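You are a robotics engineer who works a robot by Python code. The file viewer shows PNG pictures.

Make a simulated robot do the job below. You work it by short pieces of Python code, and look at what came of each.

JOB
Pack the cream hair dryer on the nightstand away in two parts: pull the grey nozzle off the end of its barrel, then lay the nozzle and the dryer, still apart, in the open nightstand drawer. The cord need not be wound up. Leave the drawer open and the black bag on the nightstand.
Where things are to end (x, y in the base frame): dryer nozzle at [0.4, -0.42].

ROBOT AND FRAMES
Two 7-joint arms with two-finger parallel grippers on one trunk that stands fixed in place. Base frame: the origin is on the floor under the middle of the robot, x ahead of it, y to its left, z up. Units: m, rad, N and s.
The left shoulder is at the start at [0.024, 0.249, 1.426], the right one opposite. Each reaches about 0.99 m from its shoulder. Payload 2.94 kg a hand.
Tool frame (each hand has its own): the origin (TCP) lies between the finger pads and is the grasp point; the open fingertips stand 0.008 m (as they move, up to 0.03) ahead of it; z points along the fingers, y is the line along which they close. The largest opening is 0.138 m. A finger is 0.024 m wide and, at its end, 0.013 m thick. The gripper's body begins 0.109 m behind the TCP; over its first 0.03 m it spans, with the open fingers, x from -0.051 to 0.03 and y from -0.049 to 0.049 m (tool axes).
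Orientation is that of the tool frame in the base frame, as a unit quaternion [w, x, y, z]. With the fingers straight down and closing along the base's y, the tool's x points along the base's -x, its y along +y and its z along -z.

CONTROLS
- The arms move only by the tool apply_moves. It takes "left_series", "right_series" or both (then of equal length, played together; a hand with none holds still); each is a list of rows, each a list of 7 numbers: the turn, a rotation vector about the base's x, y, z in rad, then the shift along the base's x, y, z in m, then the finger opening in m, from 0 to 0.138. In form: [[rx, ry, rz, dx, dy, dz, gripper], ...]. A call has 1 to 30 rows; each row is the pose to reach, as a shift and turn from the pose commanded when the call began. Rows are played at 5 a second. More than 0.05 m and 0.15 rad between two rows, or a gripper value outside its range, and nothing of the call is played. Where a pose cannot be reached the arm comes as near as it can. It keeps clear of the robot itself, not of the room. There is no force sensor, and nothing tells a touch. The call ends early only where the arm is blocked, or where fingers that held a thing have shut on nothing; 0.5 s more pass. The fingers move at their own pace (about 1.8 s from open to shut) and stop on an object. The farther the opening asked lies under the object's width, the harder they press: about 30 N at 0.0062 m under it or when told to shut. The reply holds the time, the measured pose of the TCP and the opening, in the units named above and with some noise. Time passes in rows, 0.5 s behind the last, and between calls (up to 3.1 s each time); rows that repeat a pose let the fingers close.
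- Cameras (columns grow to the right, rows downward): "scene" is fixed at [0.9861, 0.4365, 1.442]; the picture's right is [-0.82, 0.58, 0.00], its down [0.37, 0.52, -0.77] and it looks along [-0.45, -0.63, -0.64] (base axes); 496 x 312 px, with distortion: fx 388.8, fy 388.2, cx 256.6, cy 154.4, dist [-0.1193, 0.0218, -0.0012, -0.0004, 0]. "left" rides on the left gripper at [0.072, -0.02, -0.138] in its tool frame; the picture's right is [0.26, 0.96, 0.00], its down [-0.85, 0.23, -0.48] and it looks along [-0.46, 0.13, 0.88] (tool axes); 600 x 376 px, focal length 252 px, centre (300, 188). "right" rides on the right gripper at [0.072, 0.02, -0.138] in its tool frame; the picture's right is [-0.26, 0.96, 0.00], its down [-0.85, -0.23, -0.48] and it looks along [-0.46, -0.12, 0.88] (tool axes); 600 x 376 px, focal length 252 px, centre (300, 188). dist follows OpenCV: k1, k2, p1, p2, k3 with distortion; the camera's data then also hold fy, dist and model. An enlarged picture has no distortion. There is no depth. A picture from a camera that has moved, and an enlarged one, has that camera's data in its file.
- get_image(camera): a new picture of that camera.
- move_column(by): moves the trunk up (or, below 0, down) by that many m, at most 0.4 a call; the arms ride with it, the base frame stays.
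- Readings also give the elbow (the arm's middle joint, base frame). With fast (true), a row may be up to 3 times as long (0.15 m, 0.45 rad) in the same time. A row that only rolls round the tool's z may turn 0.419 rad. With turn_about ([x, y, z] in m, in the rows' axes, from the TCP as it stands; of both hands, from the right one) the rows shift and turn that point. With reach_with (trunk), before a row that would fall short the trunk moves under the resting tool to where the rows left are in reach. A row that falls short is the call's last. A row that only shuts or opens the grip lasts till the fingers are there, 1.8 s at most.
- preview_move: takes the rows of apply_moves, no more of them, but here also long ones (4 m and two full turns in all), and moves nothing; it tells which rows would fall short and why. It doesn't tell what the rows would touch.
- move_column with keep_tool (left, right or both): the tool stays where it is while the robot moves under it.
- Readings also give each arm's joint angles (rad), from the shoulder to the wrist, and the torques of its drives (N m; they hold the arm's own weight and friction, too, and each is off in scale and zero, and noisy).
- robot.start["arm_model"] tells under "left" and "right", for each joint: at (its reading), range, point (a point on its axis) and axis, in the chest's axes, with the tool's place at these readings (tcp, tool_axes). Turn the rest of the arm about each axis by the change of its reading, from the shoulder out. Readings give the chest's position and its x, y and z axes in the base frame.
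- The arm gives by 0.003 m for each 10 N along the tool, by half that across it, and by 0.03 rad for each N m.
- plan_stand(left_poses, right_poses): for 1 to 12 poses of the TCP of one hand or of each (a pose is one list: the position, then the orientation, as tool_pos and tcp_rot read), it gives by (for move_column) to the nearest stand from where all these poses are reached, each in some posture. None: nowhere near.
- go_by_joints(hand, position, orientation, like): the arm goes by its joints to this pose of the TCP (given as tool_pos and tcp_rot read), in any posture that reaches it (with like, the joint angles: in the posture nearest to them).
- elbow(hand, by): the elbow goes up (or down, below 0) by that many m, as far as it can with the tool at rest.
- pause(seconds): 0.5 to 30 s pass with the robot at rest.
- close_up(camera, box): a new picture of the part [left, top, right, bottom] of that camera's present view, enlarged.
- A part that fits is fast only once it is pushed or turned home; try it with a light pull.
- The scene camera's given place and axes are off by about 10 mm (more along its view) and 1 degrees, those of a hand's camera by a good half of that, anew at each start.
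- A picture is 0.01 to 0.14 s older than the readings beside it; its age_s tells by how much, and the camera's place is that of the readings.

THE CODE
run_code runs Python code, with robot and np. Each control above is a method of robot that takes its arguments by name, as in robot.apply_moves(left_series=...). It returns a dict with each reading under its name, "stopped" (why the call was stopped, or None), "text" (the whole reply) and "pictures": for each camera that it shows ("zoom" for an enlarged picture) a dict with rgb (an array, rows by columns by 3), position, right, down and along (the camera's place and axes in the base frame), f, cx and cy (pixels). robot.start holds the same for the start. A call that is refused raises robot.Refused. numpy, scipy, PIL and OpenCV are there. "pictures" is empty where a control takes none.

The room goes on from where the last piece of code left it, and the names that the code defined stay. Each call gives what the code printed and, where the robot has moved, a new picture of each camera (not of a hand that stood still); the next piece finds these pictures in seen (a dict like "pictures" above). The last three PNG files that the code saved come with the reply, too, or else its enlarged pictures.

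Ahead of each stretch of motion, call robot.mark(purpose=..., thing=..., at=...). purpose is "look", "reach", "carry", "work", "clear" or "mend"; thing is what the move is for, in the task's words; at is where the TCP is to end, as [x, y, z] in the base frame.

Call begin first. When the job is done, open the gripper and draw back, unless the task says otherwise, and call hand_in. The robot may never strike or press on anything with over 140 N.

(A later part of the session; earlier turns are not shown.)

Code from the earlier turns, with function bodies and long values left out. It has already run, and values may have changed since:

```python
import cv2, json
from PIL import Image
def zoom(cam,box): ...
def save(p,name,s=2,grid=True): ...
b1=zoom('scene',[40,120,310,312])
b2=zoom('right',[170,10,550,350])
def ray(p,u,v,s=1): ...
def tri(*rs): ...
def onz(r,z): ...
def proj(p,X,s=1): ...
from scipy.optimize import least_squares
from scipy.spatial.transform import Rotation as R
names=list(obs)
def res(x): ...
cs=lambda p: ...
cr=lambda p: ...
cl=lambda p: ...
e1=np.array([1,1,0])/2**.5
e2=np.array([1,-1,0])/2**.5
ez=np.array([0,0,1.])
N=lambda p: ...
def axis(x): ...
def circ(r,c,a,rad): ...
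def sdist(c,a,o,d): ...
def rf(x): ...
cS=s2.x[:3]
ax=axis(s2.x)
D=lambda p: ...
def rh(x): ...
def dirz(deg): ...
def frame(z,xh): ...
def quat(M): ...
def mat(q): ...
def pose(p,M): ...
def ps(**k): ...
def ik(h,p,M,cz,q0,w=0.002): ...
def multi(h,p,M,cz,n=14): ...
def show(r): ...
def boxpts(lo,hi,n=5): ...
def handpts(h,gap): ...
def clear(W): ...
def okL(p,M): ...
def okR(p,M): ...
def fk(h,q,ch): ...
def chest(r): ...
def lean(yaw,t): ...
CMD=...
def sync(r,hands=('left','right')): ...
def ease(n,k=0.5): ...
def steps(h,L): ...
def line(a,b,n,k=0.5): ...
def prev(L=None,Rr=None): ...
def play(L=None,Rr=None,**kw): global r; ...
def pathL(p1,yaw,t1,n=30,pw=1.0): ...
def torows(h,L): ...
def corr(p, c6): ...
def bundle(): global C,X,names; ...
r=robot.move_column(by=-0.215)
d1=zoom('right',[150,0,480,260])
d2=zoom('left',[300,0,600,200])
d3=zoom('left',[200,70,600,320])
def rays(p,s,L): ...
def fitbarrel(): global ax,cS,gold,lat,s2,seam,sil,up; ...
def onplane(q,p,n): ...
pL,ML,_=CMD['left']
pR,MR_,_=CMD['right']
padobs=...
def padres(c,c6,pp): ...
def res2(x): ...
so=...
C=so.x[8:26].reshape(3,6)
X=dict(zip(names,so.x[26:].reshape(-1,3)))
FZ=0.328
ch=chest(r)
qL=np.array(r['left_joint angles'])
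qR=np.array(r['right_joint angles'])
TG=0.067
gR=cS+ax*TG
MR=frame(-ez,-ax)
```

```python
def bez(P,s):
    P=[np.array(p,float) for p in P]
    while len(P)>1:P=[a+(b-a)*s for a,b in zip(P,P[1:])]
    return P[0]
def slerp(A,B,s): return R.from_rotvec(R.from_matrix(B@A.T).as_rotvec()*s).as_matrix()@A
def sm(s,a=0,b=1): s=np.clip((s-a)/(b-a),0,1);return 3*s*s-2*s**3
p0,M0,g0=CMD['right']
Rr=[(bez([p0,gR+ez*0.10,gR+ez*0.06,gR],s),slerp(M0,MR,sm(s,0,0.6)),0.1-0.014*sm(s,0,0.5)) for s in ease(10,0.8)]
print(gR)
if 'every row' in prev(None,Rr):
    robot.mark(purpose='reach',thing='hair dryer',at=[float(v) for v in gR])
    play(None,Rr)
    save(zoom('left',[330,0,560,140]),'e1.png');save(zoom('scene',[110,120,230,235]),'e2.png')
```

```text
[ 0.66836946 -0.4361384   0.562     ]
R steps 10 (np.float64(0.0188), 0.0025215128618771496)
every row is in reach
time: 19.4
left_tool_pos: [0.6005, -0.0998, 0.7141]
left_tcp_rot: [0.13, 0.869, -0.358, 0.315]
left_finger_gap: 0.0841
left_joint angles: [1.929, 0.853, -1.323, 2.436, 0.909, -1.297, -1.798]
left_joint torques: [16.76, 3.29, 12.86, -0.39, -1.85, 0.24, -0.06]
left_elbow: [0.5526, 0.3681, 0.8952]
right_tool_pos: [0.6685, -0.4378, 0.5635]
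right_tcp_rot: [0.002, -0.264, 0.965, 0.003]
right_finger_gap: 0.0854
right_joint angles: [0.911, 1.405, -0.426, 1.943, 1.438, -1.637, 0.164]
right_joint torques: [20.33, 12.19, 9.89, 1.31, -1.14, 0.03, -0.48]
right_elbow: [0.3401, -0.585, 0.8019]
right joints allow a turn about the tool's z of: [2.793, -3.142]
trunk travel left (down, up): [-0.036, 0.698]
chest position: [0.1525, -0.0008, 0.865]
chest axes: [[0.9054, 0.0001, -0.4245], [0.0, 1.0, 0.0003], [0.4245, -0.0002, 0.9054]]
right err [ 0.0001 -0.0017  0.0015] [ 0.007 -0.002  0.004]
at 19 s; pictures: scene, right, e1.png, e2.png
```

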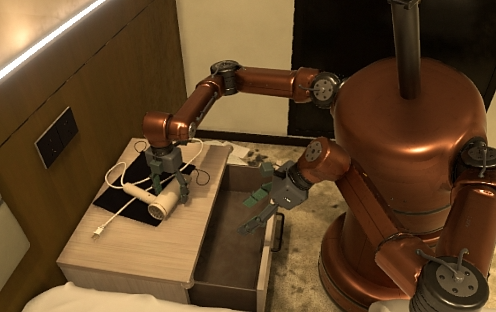

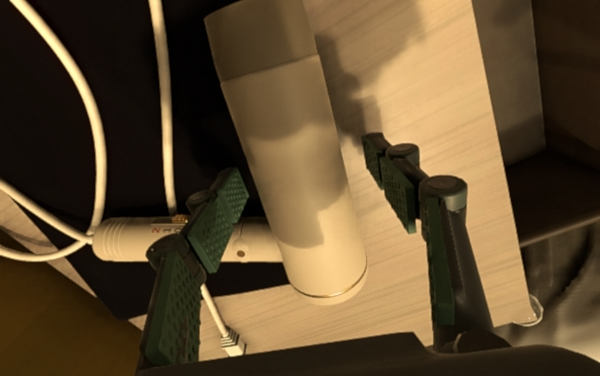

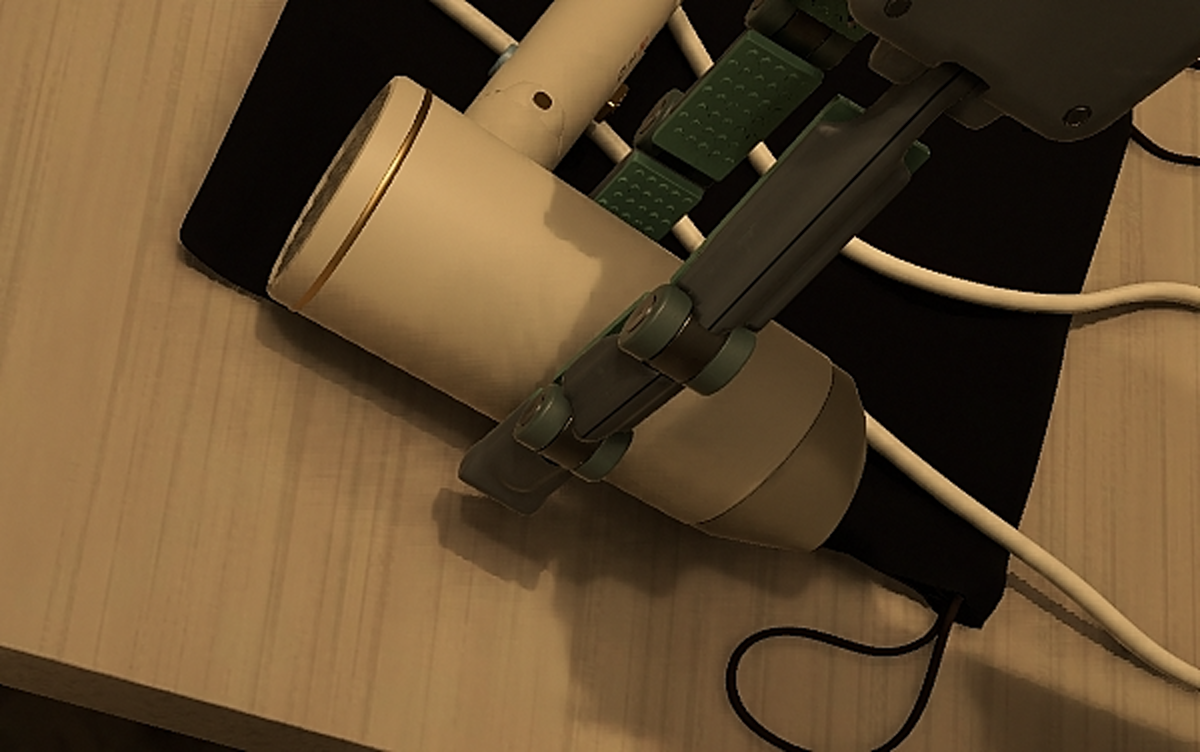

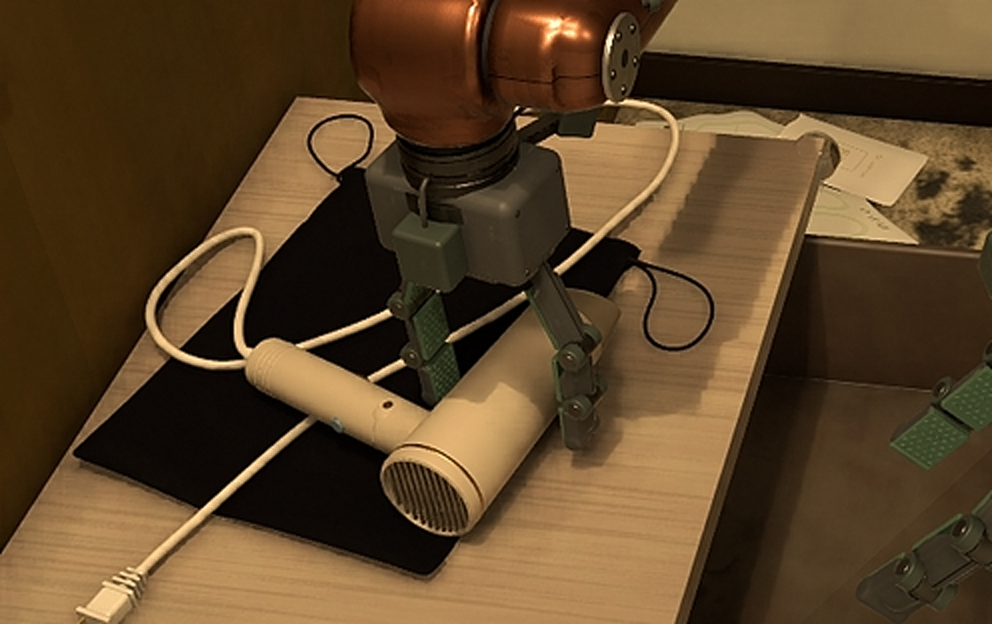

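```python
robot.mark(purpose='reach',thing='hair dryer',at=[float(v) for v in gR])
play(None,[(CMD['right'][0],CMD['right'][1],0.0)])
rG=r
save(zoom('left',[330,0,560,140]),'e1.png')
```

```text
time: 21.1
left_tool_pos: [0.6005, -0.0999, 0.714]
left_tcp_rot: [0.13, 0.869, -0.358, 0.315]
left_finger_gap: 0.0841
left_joint angles: [1.929, 0.853, -1.323, 2.436, 0.909, -1.297, -1.798]
left_joint torques: [17.06, 4.24, 12.58, -0.38, -1.77, 0.26, -0.02]
left_elbow: [0.5526, 0.3681, 0.8952]
right_tool_pos: [0.6689, -0.4381, 0.5638]
right_tcp_rot: [0.001, -0.264, 0.965, 0.002]
right_finger_gap: 0.0575
right_joint angles: [0.915, 1.403, -0.426, 1.941, 1.44, -1.639, 0.162]
right_joint torques: [22.12, 11.87, 10.18, 0.84, -1.28, 0.02, -0.48]
right_elbow: [0.3409, -0.5874, 0.8002]
right joints allow a turn about the tool's z of: [2.793, -3.142]
trunk travel left (down, up): [-0.036, 0.698]
chest position: [0.1526, -0.0009, 0.8649]
chest axes: [[0.9054, 0.0001, -0.4246], [0.0, 1.0, 0.0003], [0.4246, -0.0003, 0.9054]]
right err [ 0.0005 -0.002   0.0018] [ 0.004 -0.001  0.004]
at 21 s; pictures: scene, right, e1.png
```

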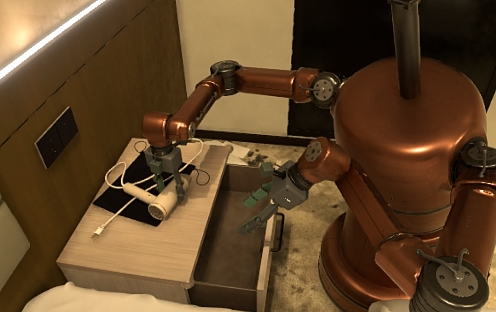

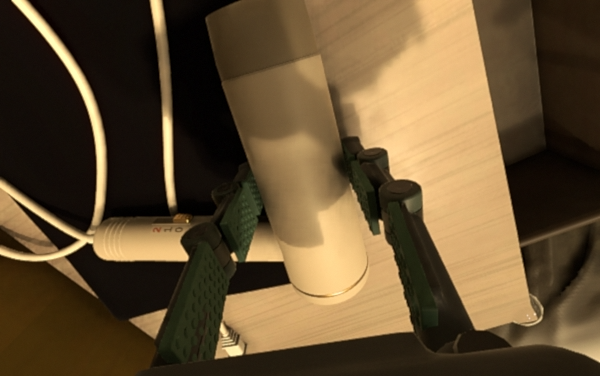

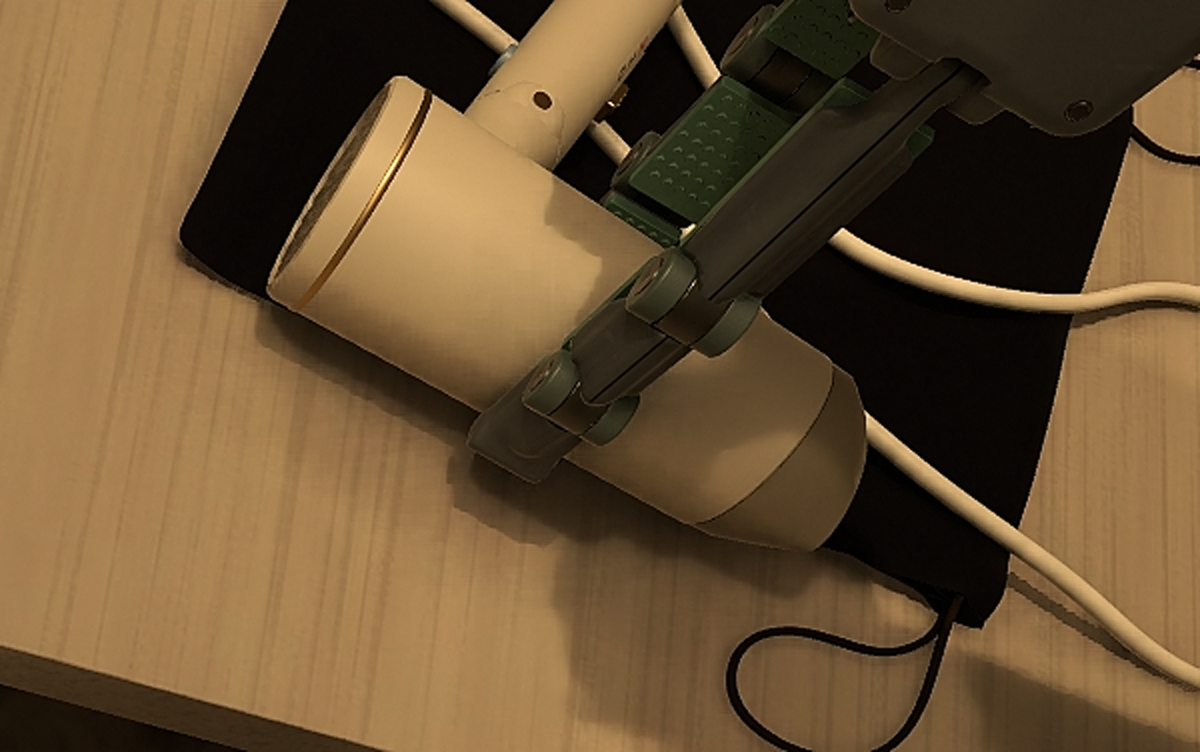

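```python
pG=np.array(rG['right_tool_pos']);MG=mat(rG['right_tcp_rot'])
cS_t=MG.T@(cS-pG);ax_t=MG.T@ax;print(cS_t,ax_t)
yaw,th=-55,18
d=dirz(yaw);t=np.radians(th);A=d*np.cos(t)-ez*np.sin(t);MP=frame(-ez*np.cos(t)-d*np.sin(t),-A);pP=0.24*e1+0.76*e2+0.66*ez
smP=pP+MP@cS_t;MlP=lean(yaw,90-th+16);preL=smP-A*0.105
p0,M0,_=CMD['right']
R1=line([p0,M0,0.0],(p0+ez*0.05,M0,0.0),6)
n=18
R2=[(bez([p0+ez*0.05,p0+ez*0.095,pP],s),slerp(M0,MP,s),0.0) for s in ease(n,0.7)]
L2=line(CMD['left'],(preL,MlP,0.085),n,0.7)
print(preL,prev([tuple(CMD['left'])]*6+L2,R1+R2))
robot.mark(purpose='carry',thing='hair dryer',at=[float(v) for v in pP])
play(None,R1)
save(zoom('left',[300,0,600,190]),'e1.png');save(zoom('scene',[80,110,230,245]),'e2.png')
```

```text
[0.066485   0.00216239 0.01099317] [-0.99994245 -0.00355555 -0.01012211]
L steps 24 (np.float64(0.0098), 0.06400864738281671)
R steps 24 (np.float64(0.0102), 0.1134045357334833)
every row is in reach
[ 0.61338394 -0.23007542  0.70253665] every row is in reach
time: 22.8
left_tool_pos: [0.6006, -0.1, 0.7138]
left_tcp_rot: [0.13, 0.869, -0.358, 0.315]
left_finger_gap: 0.0841
left_joint angles: [1.929, 0.853, -1.323, 2.436, 0.909, -1.297, -1.798]
left_joint torques: [16.43, 3.74, 13.13, -0.63, -1.78, 0.25, -0.05]
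left_elbow: [0.5526, 0.3681, 0.8952]
right_tool_pos: [0.6692, -0.4378, 0.6138]
right_tcp_rot: [0.0, -0.264, 0.965, 0.004]
right_finger_gap: 0.0575
right_joint angles: [0.977, 1.442, -0.384, 1.946, 1.524, -1.717, 0.173]
right_joint torques: [23.44, 12.84, 11.44, 0.8, -1.43, -0.03, -0.44]
right_elbow: [0.3453, -0.587, 0.8198]
right joints allow a turn about the tool's z of: [2.793, -3.142]
trunk travel left (down, up): [-0.036, 0.698]
chest position: [0.1527, -0.001, 0.8649]
chest axes: [[0.9053, 0.0002, -0.4248], [0.0, 1.0, 0.0005], [0.4248, -0.0004, 0.9053]]
right err [ 0.0008 -0.0017  0.0018] [0.008 0.002 0.004]
at 23 s; pictures: scene, right, e1.png, e2.png
```

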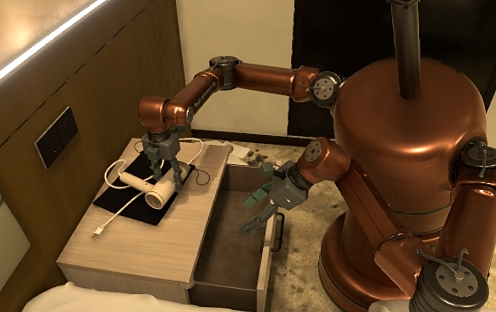

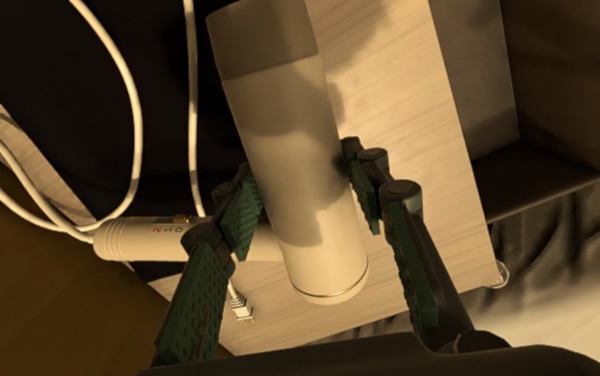

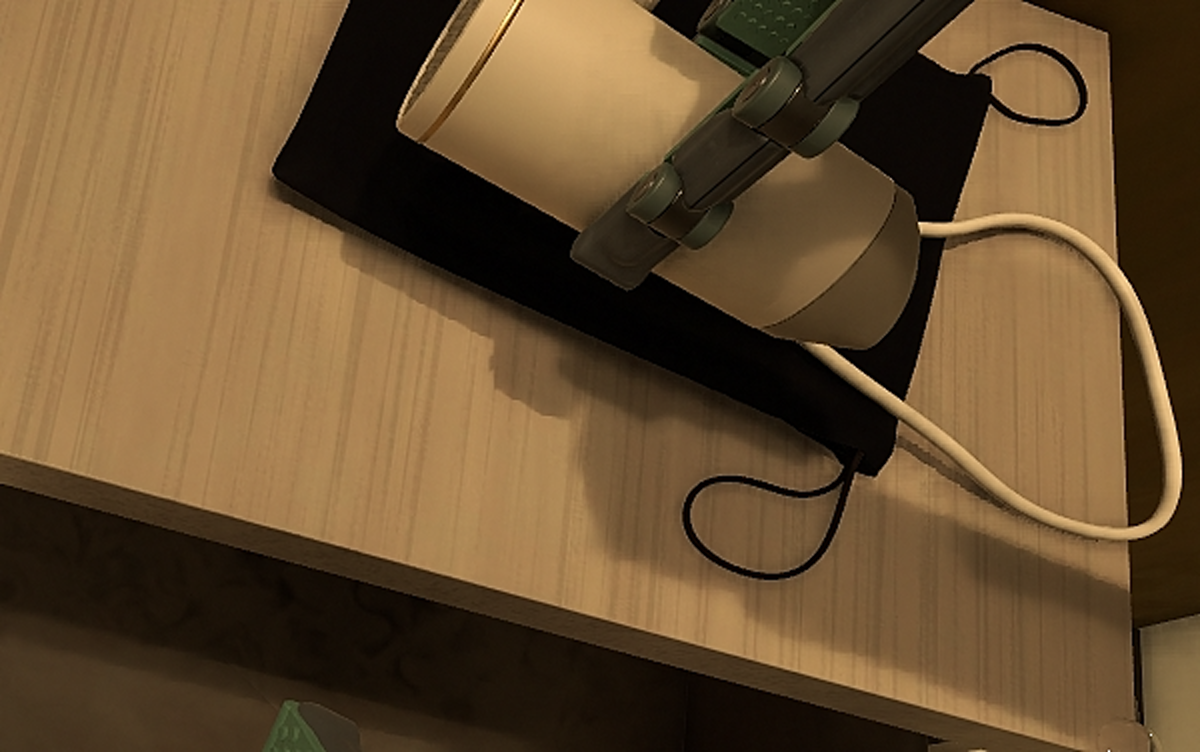

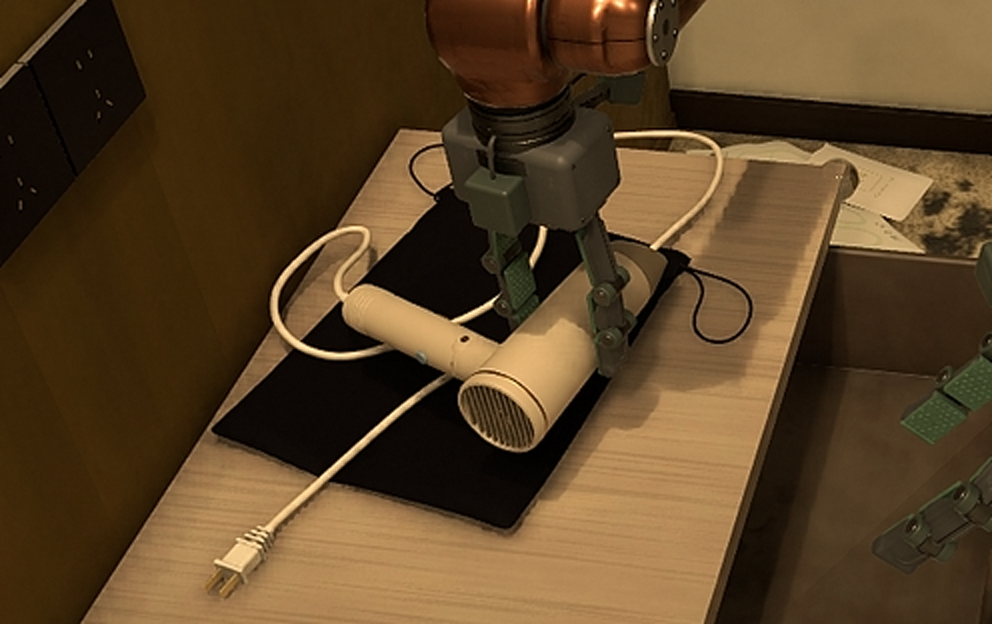

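```python
if 'every row' in prev(L2,R2):
    robot.mark(purpose='carry',thing='hair dryer',at=[float(v) for v in pP])
    play(L2,R2)
    f1=zoom('left',[170,20,470,260]);f2=zoom('scene',[80,110,260,245]);f3=zoom('right',[150,0,400,160])
    save(f1,'f1.png');save(f2,'f2.png',2.5);save(f3,'f3.png')
```

```text
L steps 18 (np.float64(0.0098), 0.06400864738281671)
R steps 18 (np.float64(0.008), 0.1134045357334833)
every row is in reach
time: 26.9
left_tool_pos: [0.6122, -0.2307, 0.7017]
left_tcp_rot: [0.32, 0.638, -0.332, 0.617]
left_finger_gap: 0.0841
left_joint angles: [1.368, 0.552, -1.388, 2.044, -0.56, -0.819, -1.599]
left_joint torques: [15.39, 1.31, 13.32, 4.18, -1.23, 0.23, 0.03]
left_elbow: [0.5089, 0.3237, 0.6664]
right_tool_pos: [0.7067, -0.37, 0.6606]
right_tcp_rot: [-0.139, 0.455, 0.877, 0.075]
right_finger_gap: 0.0575
right_joint angles: [1.379, 1.351, -0.649, 1.641, 1.852, -1.791, 1.628]
right_joint torques: [29.5, 10.19, 10.96, 0.69, -0.46, 0.03, -0.47]
right_elbow: [0.4177, -0.5457, 0.8477]
left joints allow a turn about the tool's z of: [2.793, -2.967]
right joints allow a turn about the tool's z of: [1.396, -4.538]
trunk travel left (down, up): [-0.036, 0.698]
chest position: [0.1527, -0.001, 0.8651]
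chest axes: [[0.9054, 0.0002, -0.4246], [0.0, 1.0, 0.0004], [0.4246, -0.0004, 0.9054]]
left err [-0.0012 -0.0006 -0.0008] [ 0.    -0.002  0.002]
right err [-0.0004 -0.0023  0.0006] [ 0.005 -0.003  0.002]
at 27 s; pictures: scene, right, left, f1.png, f2.png, f3.png
```

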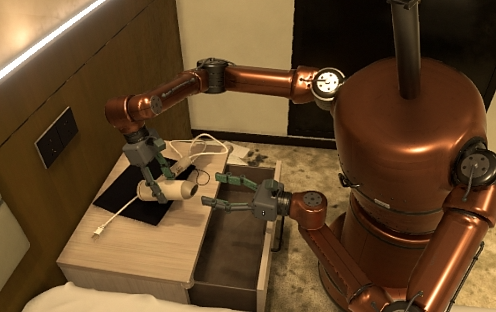

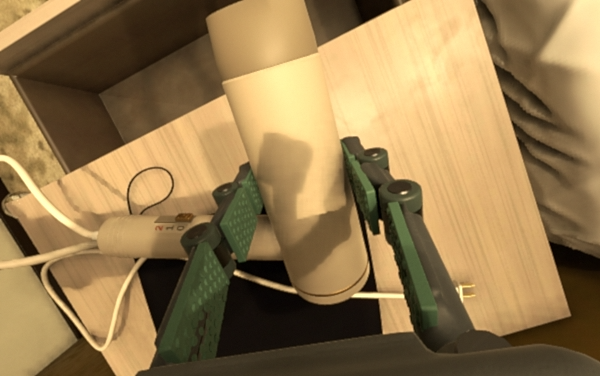

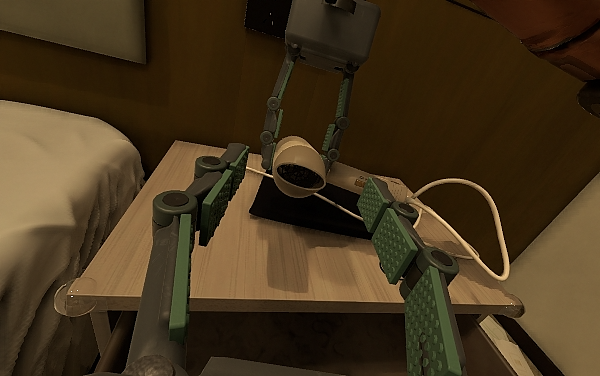

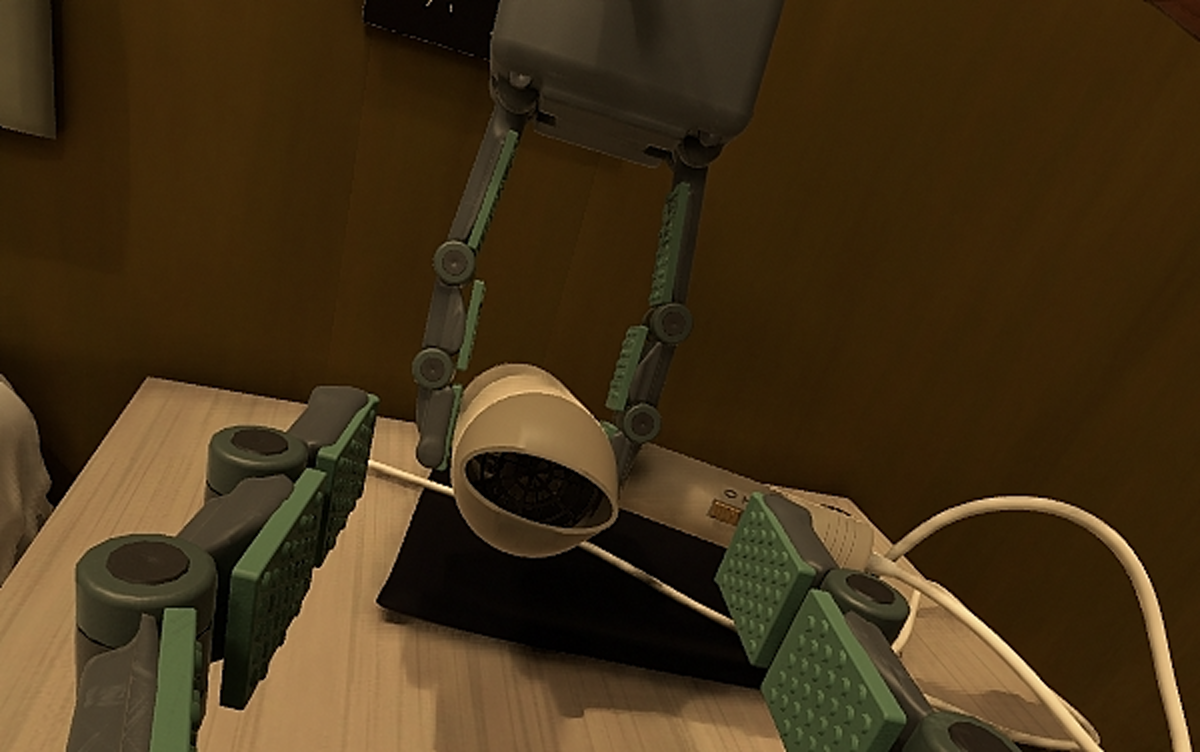

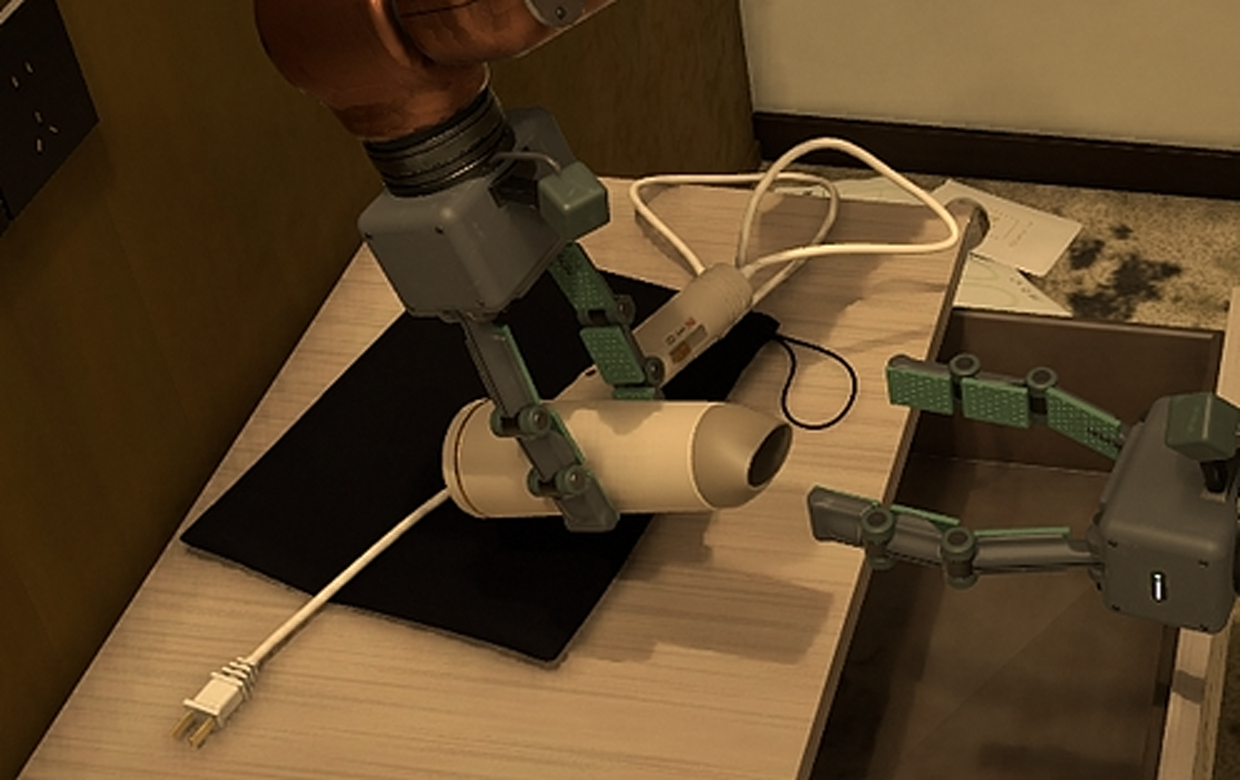

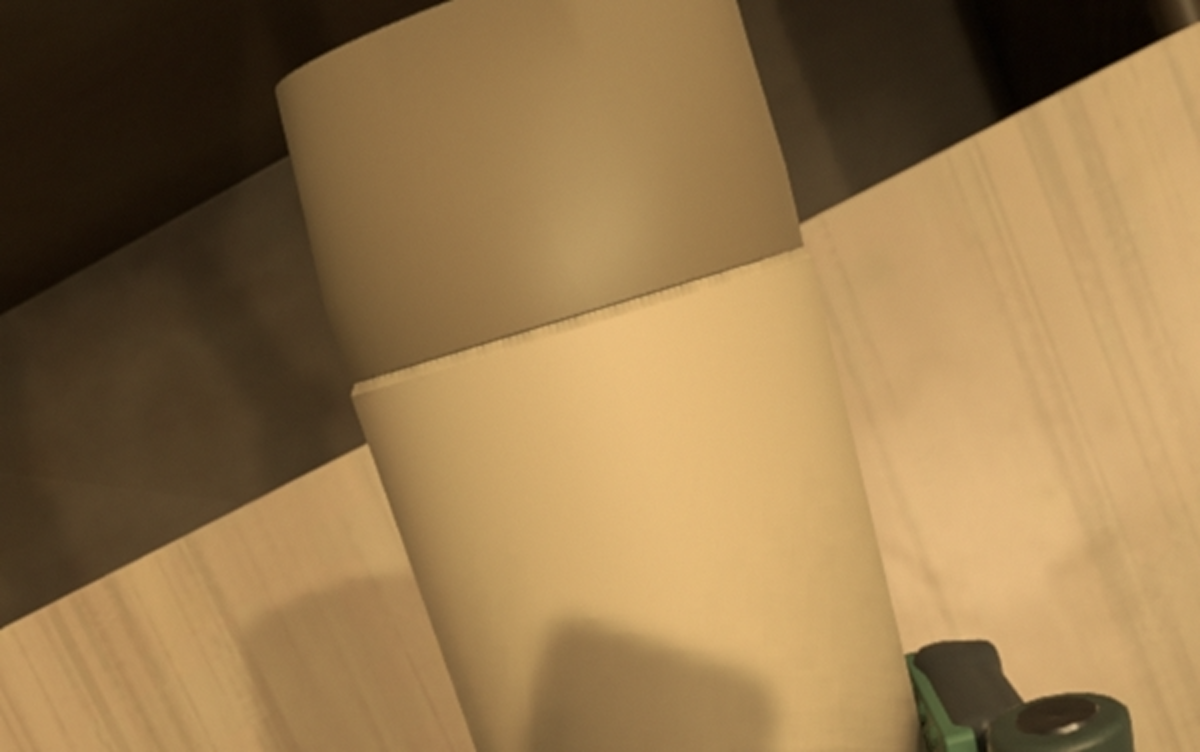

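```python
pRm=np.array(r['right_tool_pos']);MRm=mat(r['right_tcp_rot'])
sE=pRm+MRm@cS_t;aE=MRm@ax_t;lE=np.cross(aE,ez);lE/=np.linalg.norm(lE);uE=np.cross(lE,aE)
DE=lambda p:np.array([(p-sE)@aE,(p-sE)@lE,(p-sE)@uE]).round(4)
def overlay(p,name,s,curves):
    im=cv2.resize(np.ascontiguousarray(p['rgb']),None,fx=s,fy=s,interpolation=cv2.INTER_CUBIC)
    for P in curves:
        for u,v in proj(p,P,s): cv2.circle(im,(int(round(u)),int(round(v))),1,(0,255,255),-1)
    Image.fromarray(im).save(name)
tt=np.linspace(0,2*np.pi,60)[:,None]
ring=lambda c,a,b,u,w:c+a*np.cos(tt)*u+b*np.sin(tt)*w
cv=[ring(sE,.0267,.0267,lE,uE),ring(sE-aE*.0295,.0245,.011,lE,uE),ring(sE+aE*.1415,.0315,.0315,lE,uE)]
f4=zoom('left',[250,125,350,205])
overlay(cl(f4),'o1.png',2,cv);overlay(cr(f3),'o2.png',2,cv);overlay(cs(f2),'o3.png',2.5,cv)
print([DE(onplane(q,sE,uE)) for q in rays(cr(f3),2,[(355,383),(803,246),(276,90)])])
print([DE(onplane(q,sE-aE*.0295,aE)) for q in rays(cl(f1),2,[(464,466),(617,512),(539,489)])])
```

```text
[array([-0.002,  0.028,  0.   ]), array([-0.0025, -0.0258, -0.    ]), array([-0.0308,  0.0248,  0.    ])]
[array([-0.0295, -0.0208, -0.0054]), array([-0.0295,  0.0265, -0.008 ]), array([-0.0295,  0.0021, -0.0068])]
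at 27 s; pictures: o1.png, o2.png, o3.png
```

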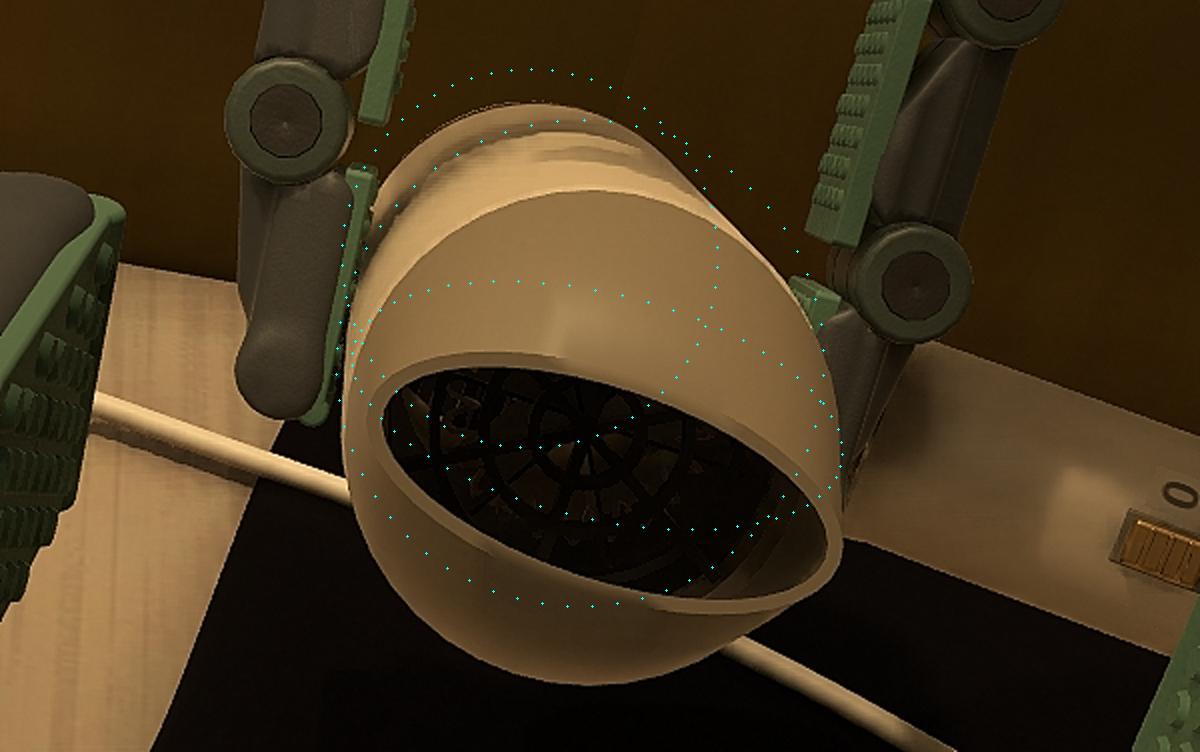

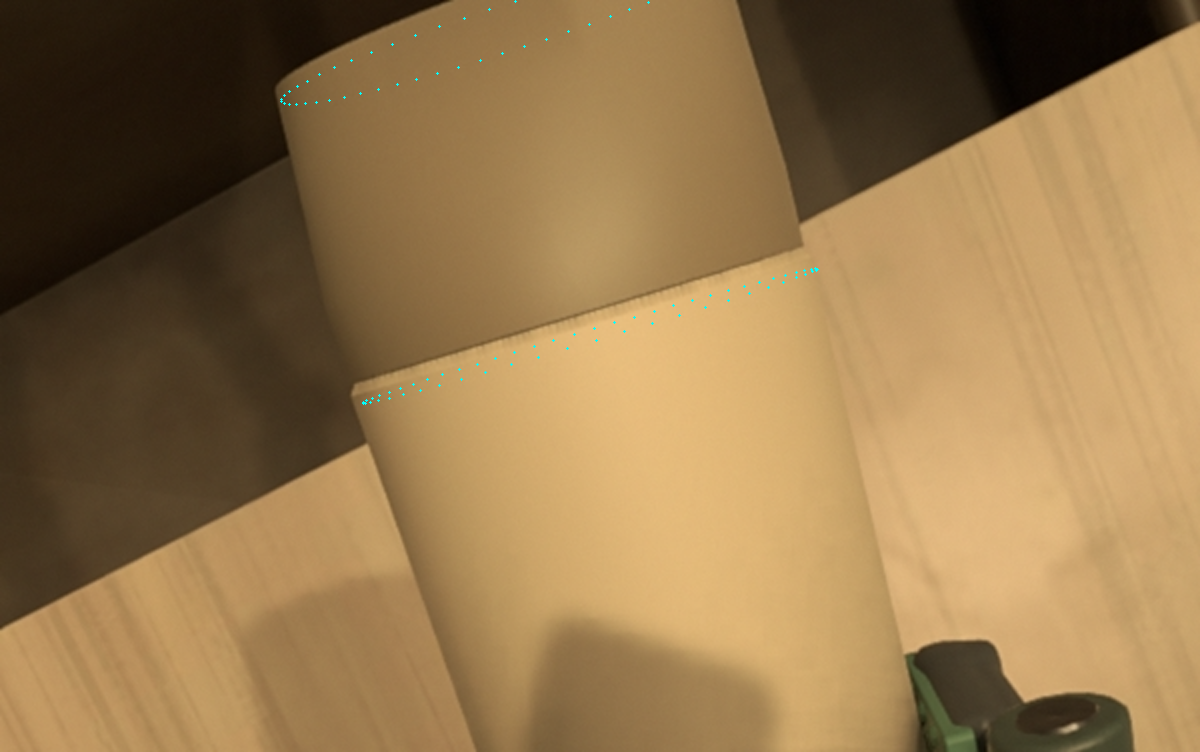

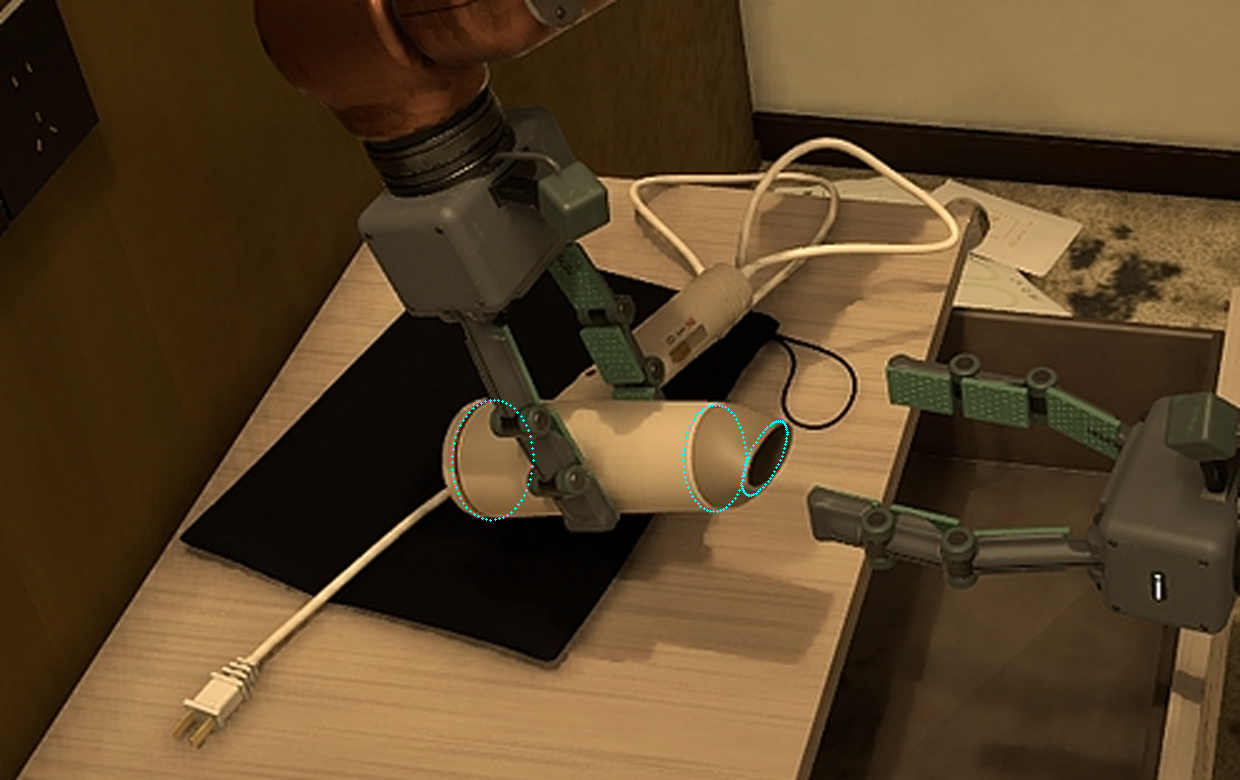

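```python
full=robot.get_image(camera='left')['pictures']['left']
print('BL',proj(cl(f1),X['top_BL'],2),(148,377),'BR',proj(cl(f1),X['top_BR'],2),(848,497),f1['f']*2)
print('FL',proj(cl(full),X['top_FL']),'FR',proj(cl(full),X['top_FR']))
pLm=np.array(r['left_tool_pos']);MLm=mat(r['left_tcp_rot'])
def rect(p,M,g,zt):
    o=[]
    for s in(-1,1):
        c=np.array([[.0115,s*g/2,zt],[-.0115,s*g/2,zt],[-.0115,s*g/2,zt-.034],[.0115,s*g/2,zt-.034],[.0115,s*g/2,zt]])
        o+=[np.linspace(a,b,12)@M.T+p for a,b in zip(c,c[1:])]
    return o
edges=[np.linspace(X[a],X[b],120) for a,b in(('top_FL','top_FR'),('top_FL','top_BL'),('top_BL','top_BR'),('top_BR','top_FR'))]
overlay(cl(full),'o1.png',2.5,edges+rect(pLm,MLm,0.084,0.0203)+rect(pRm,MRm,0.0575,0.026))
overlay(cl(f1),'o2.png',2,edges+rect(pLm,MLm,0.084,0.0203)+rect(pRm,MRm,0.0575,0.026))
```

```text
BL [145.66250809 373.57570885] (148, 377) BR [849.12729567 495.50590077] (848, 497) 789.2
FL [ 66.20062141 293.12564176] FR [521.45329214 302.34356842]
at 27 s; pictures: o1.png, o2.png
```

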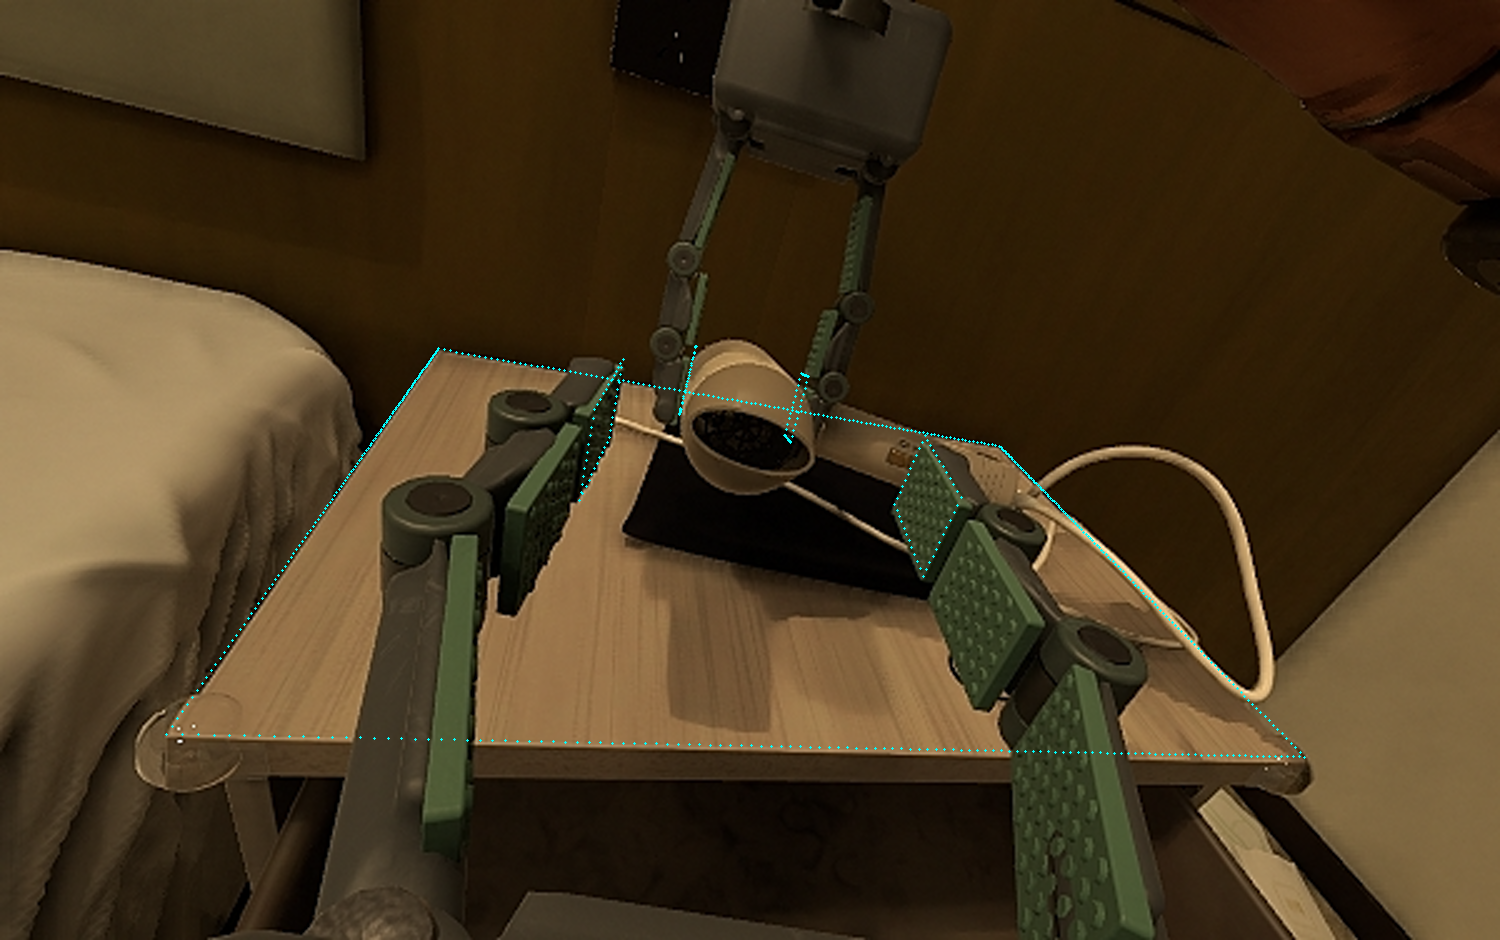

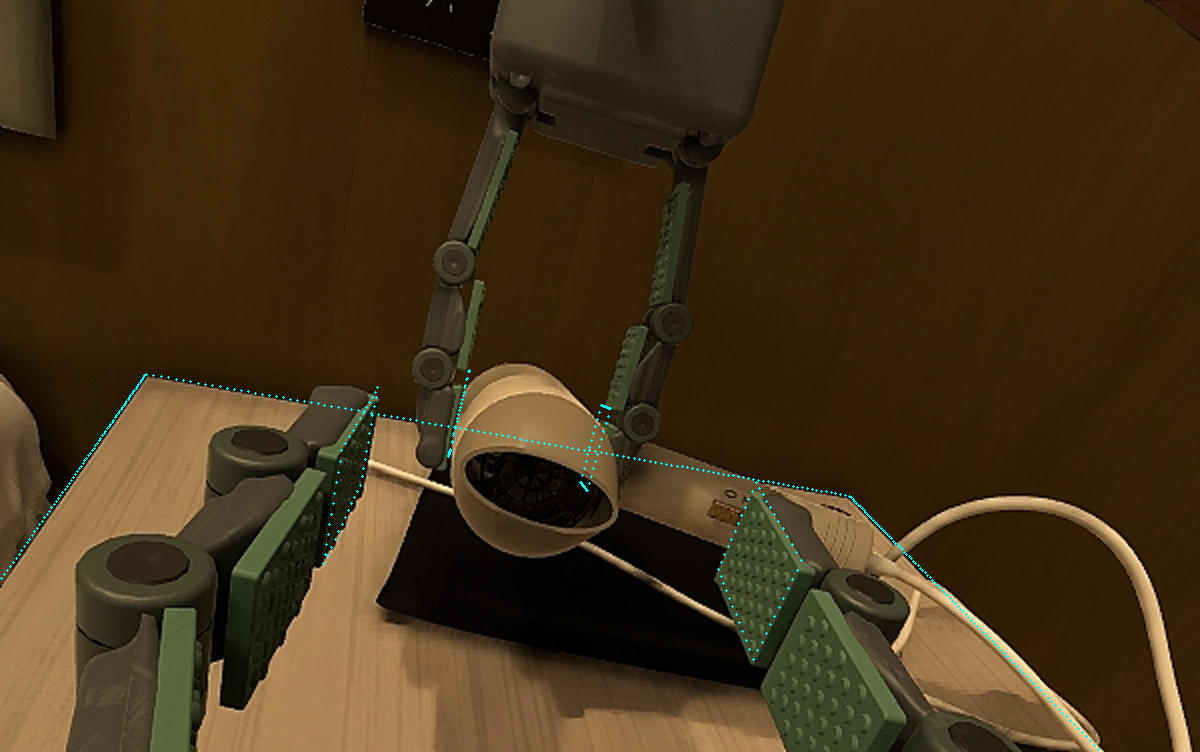

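```python
sN=sE-0.002*aE+0.0015*lE-0.006*uE
gL=sN-aE*0.015-MlP[:,2]*0.019+np.array([0.001,0.0005,0.0005])
p0,M0,g0=CMD['left']
L=[(bez([p0,gL-aE*0.04,gL],s),MlP,0.085-0.01*sm(s,0,0.7)) for s in ease(8,0.8)]
if 'every row' in prev(L):
    robot.mark(purpose='reach',thing='dryer nozzle',at=[float(v) for v in gL])
    play(L)
    h1=zoom('left',[170,60,470,280]);h2=zoom('scene',[125,140,245,225]);h3=zoom('right',[130,0,420,170])
    save(h1,'f1.png');save(h2,'f2.png',2.5);save(h3,'f3.png')
```

```text
L steps 8 (np.float64(0.0126), 1.5784640439117138e-16)
every row is in reach
time: 29.9
left_tool_pos: [0.6468, -0.2852, 0.6713]
left_tcp_rot: [0.32, 0.638, -0.332, 0.616]
left_finger_gap: 0.0769
left_joint angles: [1.368, 0.412, -1.363, 1.785, -0.618, -0.702, -1.541]
left_joint torques: [16.72, -0.04, 12.59, 4.12, -1.07, -0.13, -0.06]
left_elbow: [0.5058, 0.2718, 0.648]
right_tool_pos: [0.7066, -0.3701, 0.6603]
right_tcp_rot: [-0.139, 0.455, 0.877, 0.075]
right_finger_gap: 0.0575
right_joint angles: [1.379, 1.351, -0.649, 1.641, 1.852, -1.791, 1.627]
right_joint torques: [30.26, 10.45, 10.77, 0.39, -0.46, -0.06, -0.43]
right_elbow: [0.4177, -0.5457, 0.8477]
left joints allow a turn about the tool's z of: [2.793, -2.793]
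trunk travel left (down, up): [-0.036, 0.698]
chest position: [0.1527, -0.0011, 0.8651]
chest axes: [[0.9054, 0.0002, -0.4246], [0.0, 1.0, 0.0006], [0.4246, -0.0005, 0.9054]]
left err [-0.0019 -0.0008 -0.0002] [ 0.001 -0.     0.001]
at 30 s; pictures: scene, left, f1.png, f2.png, f3.png
```

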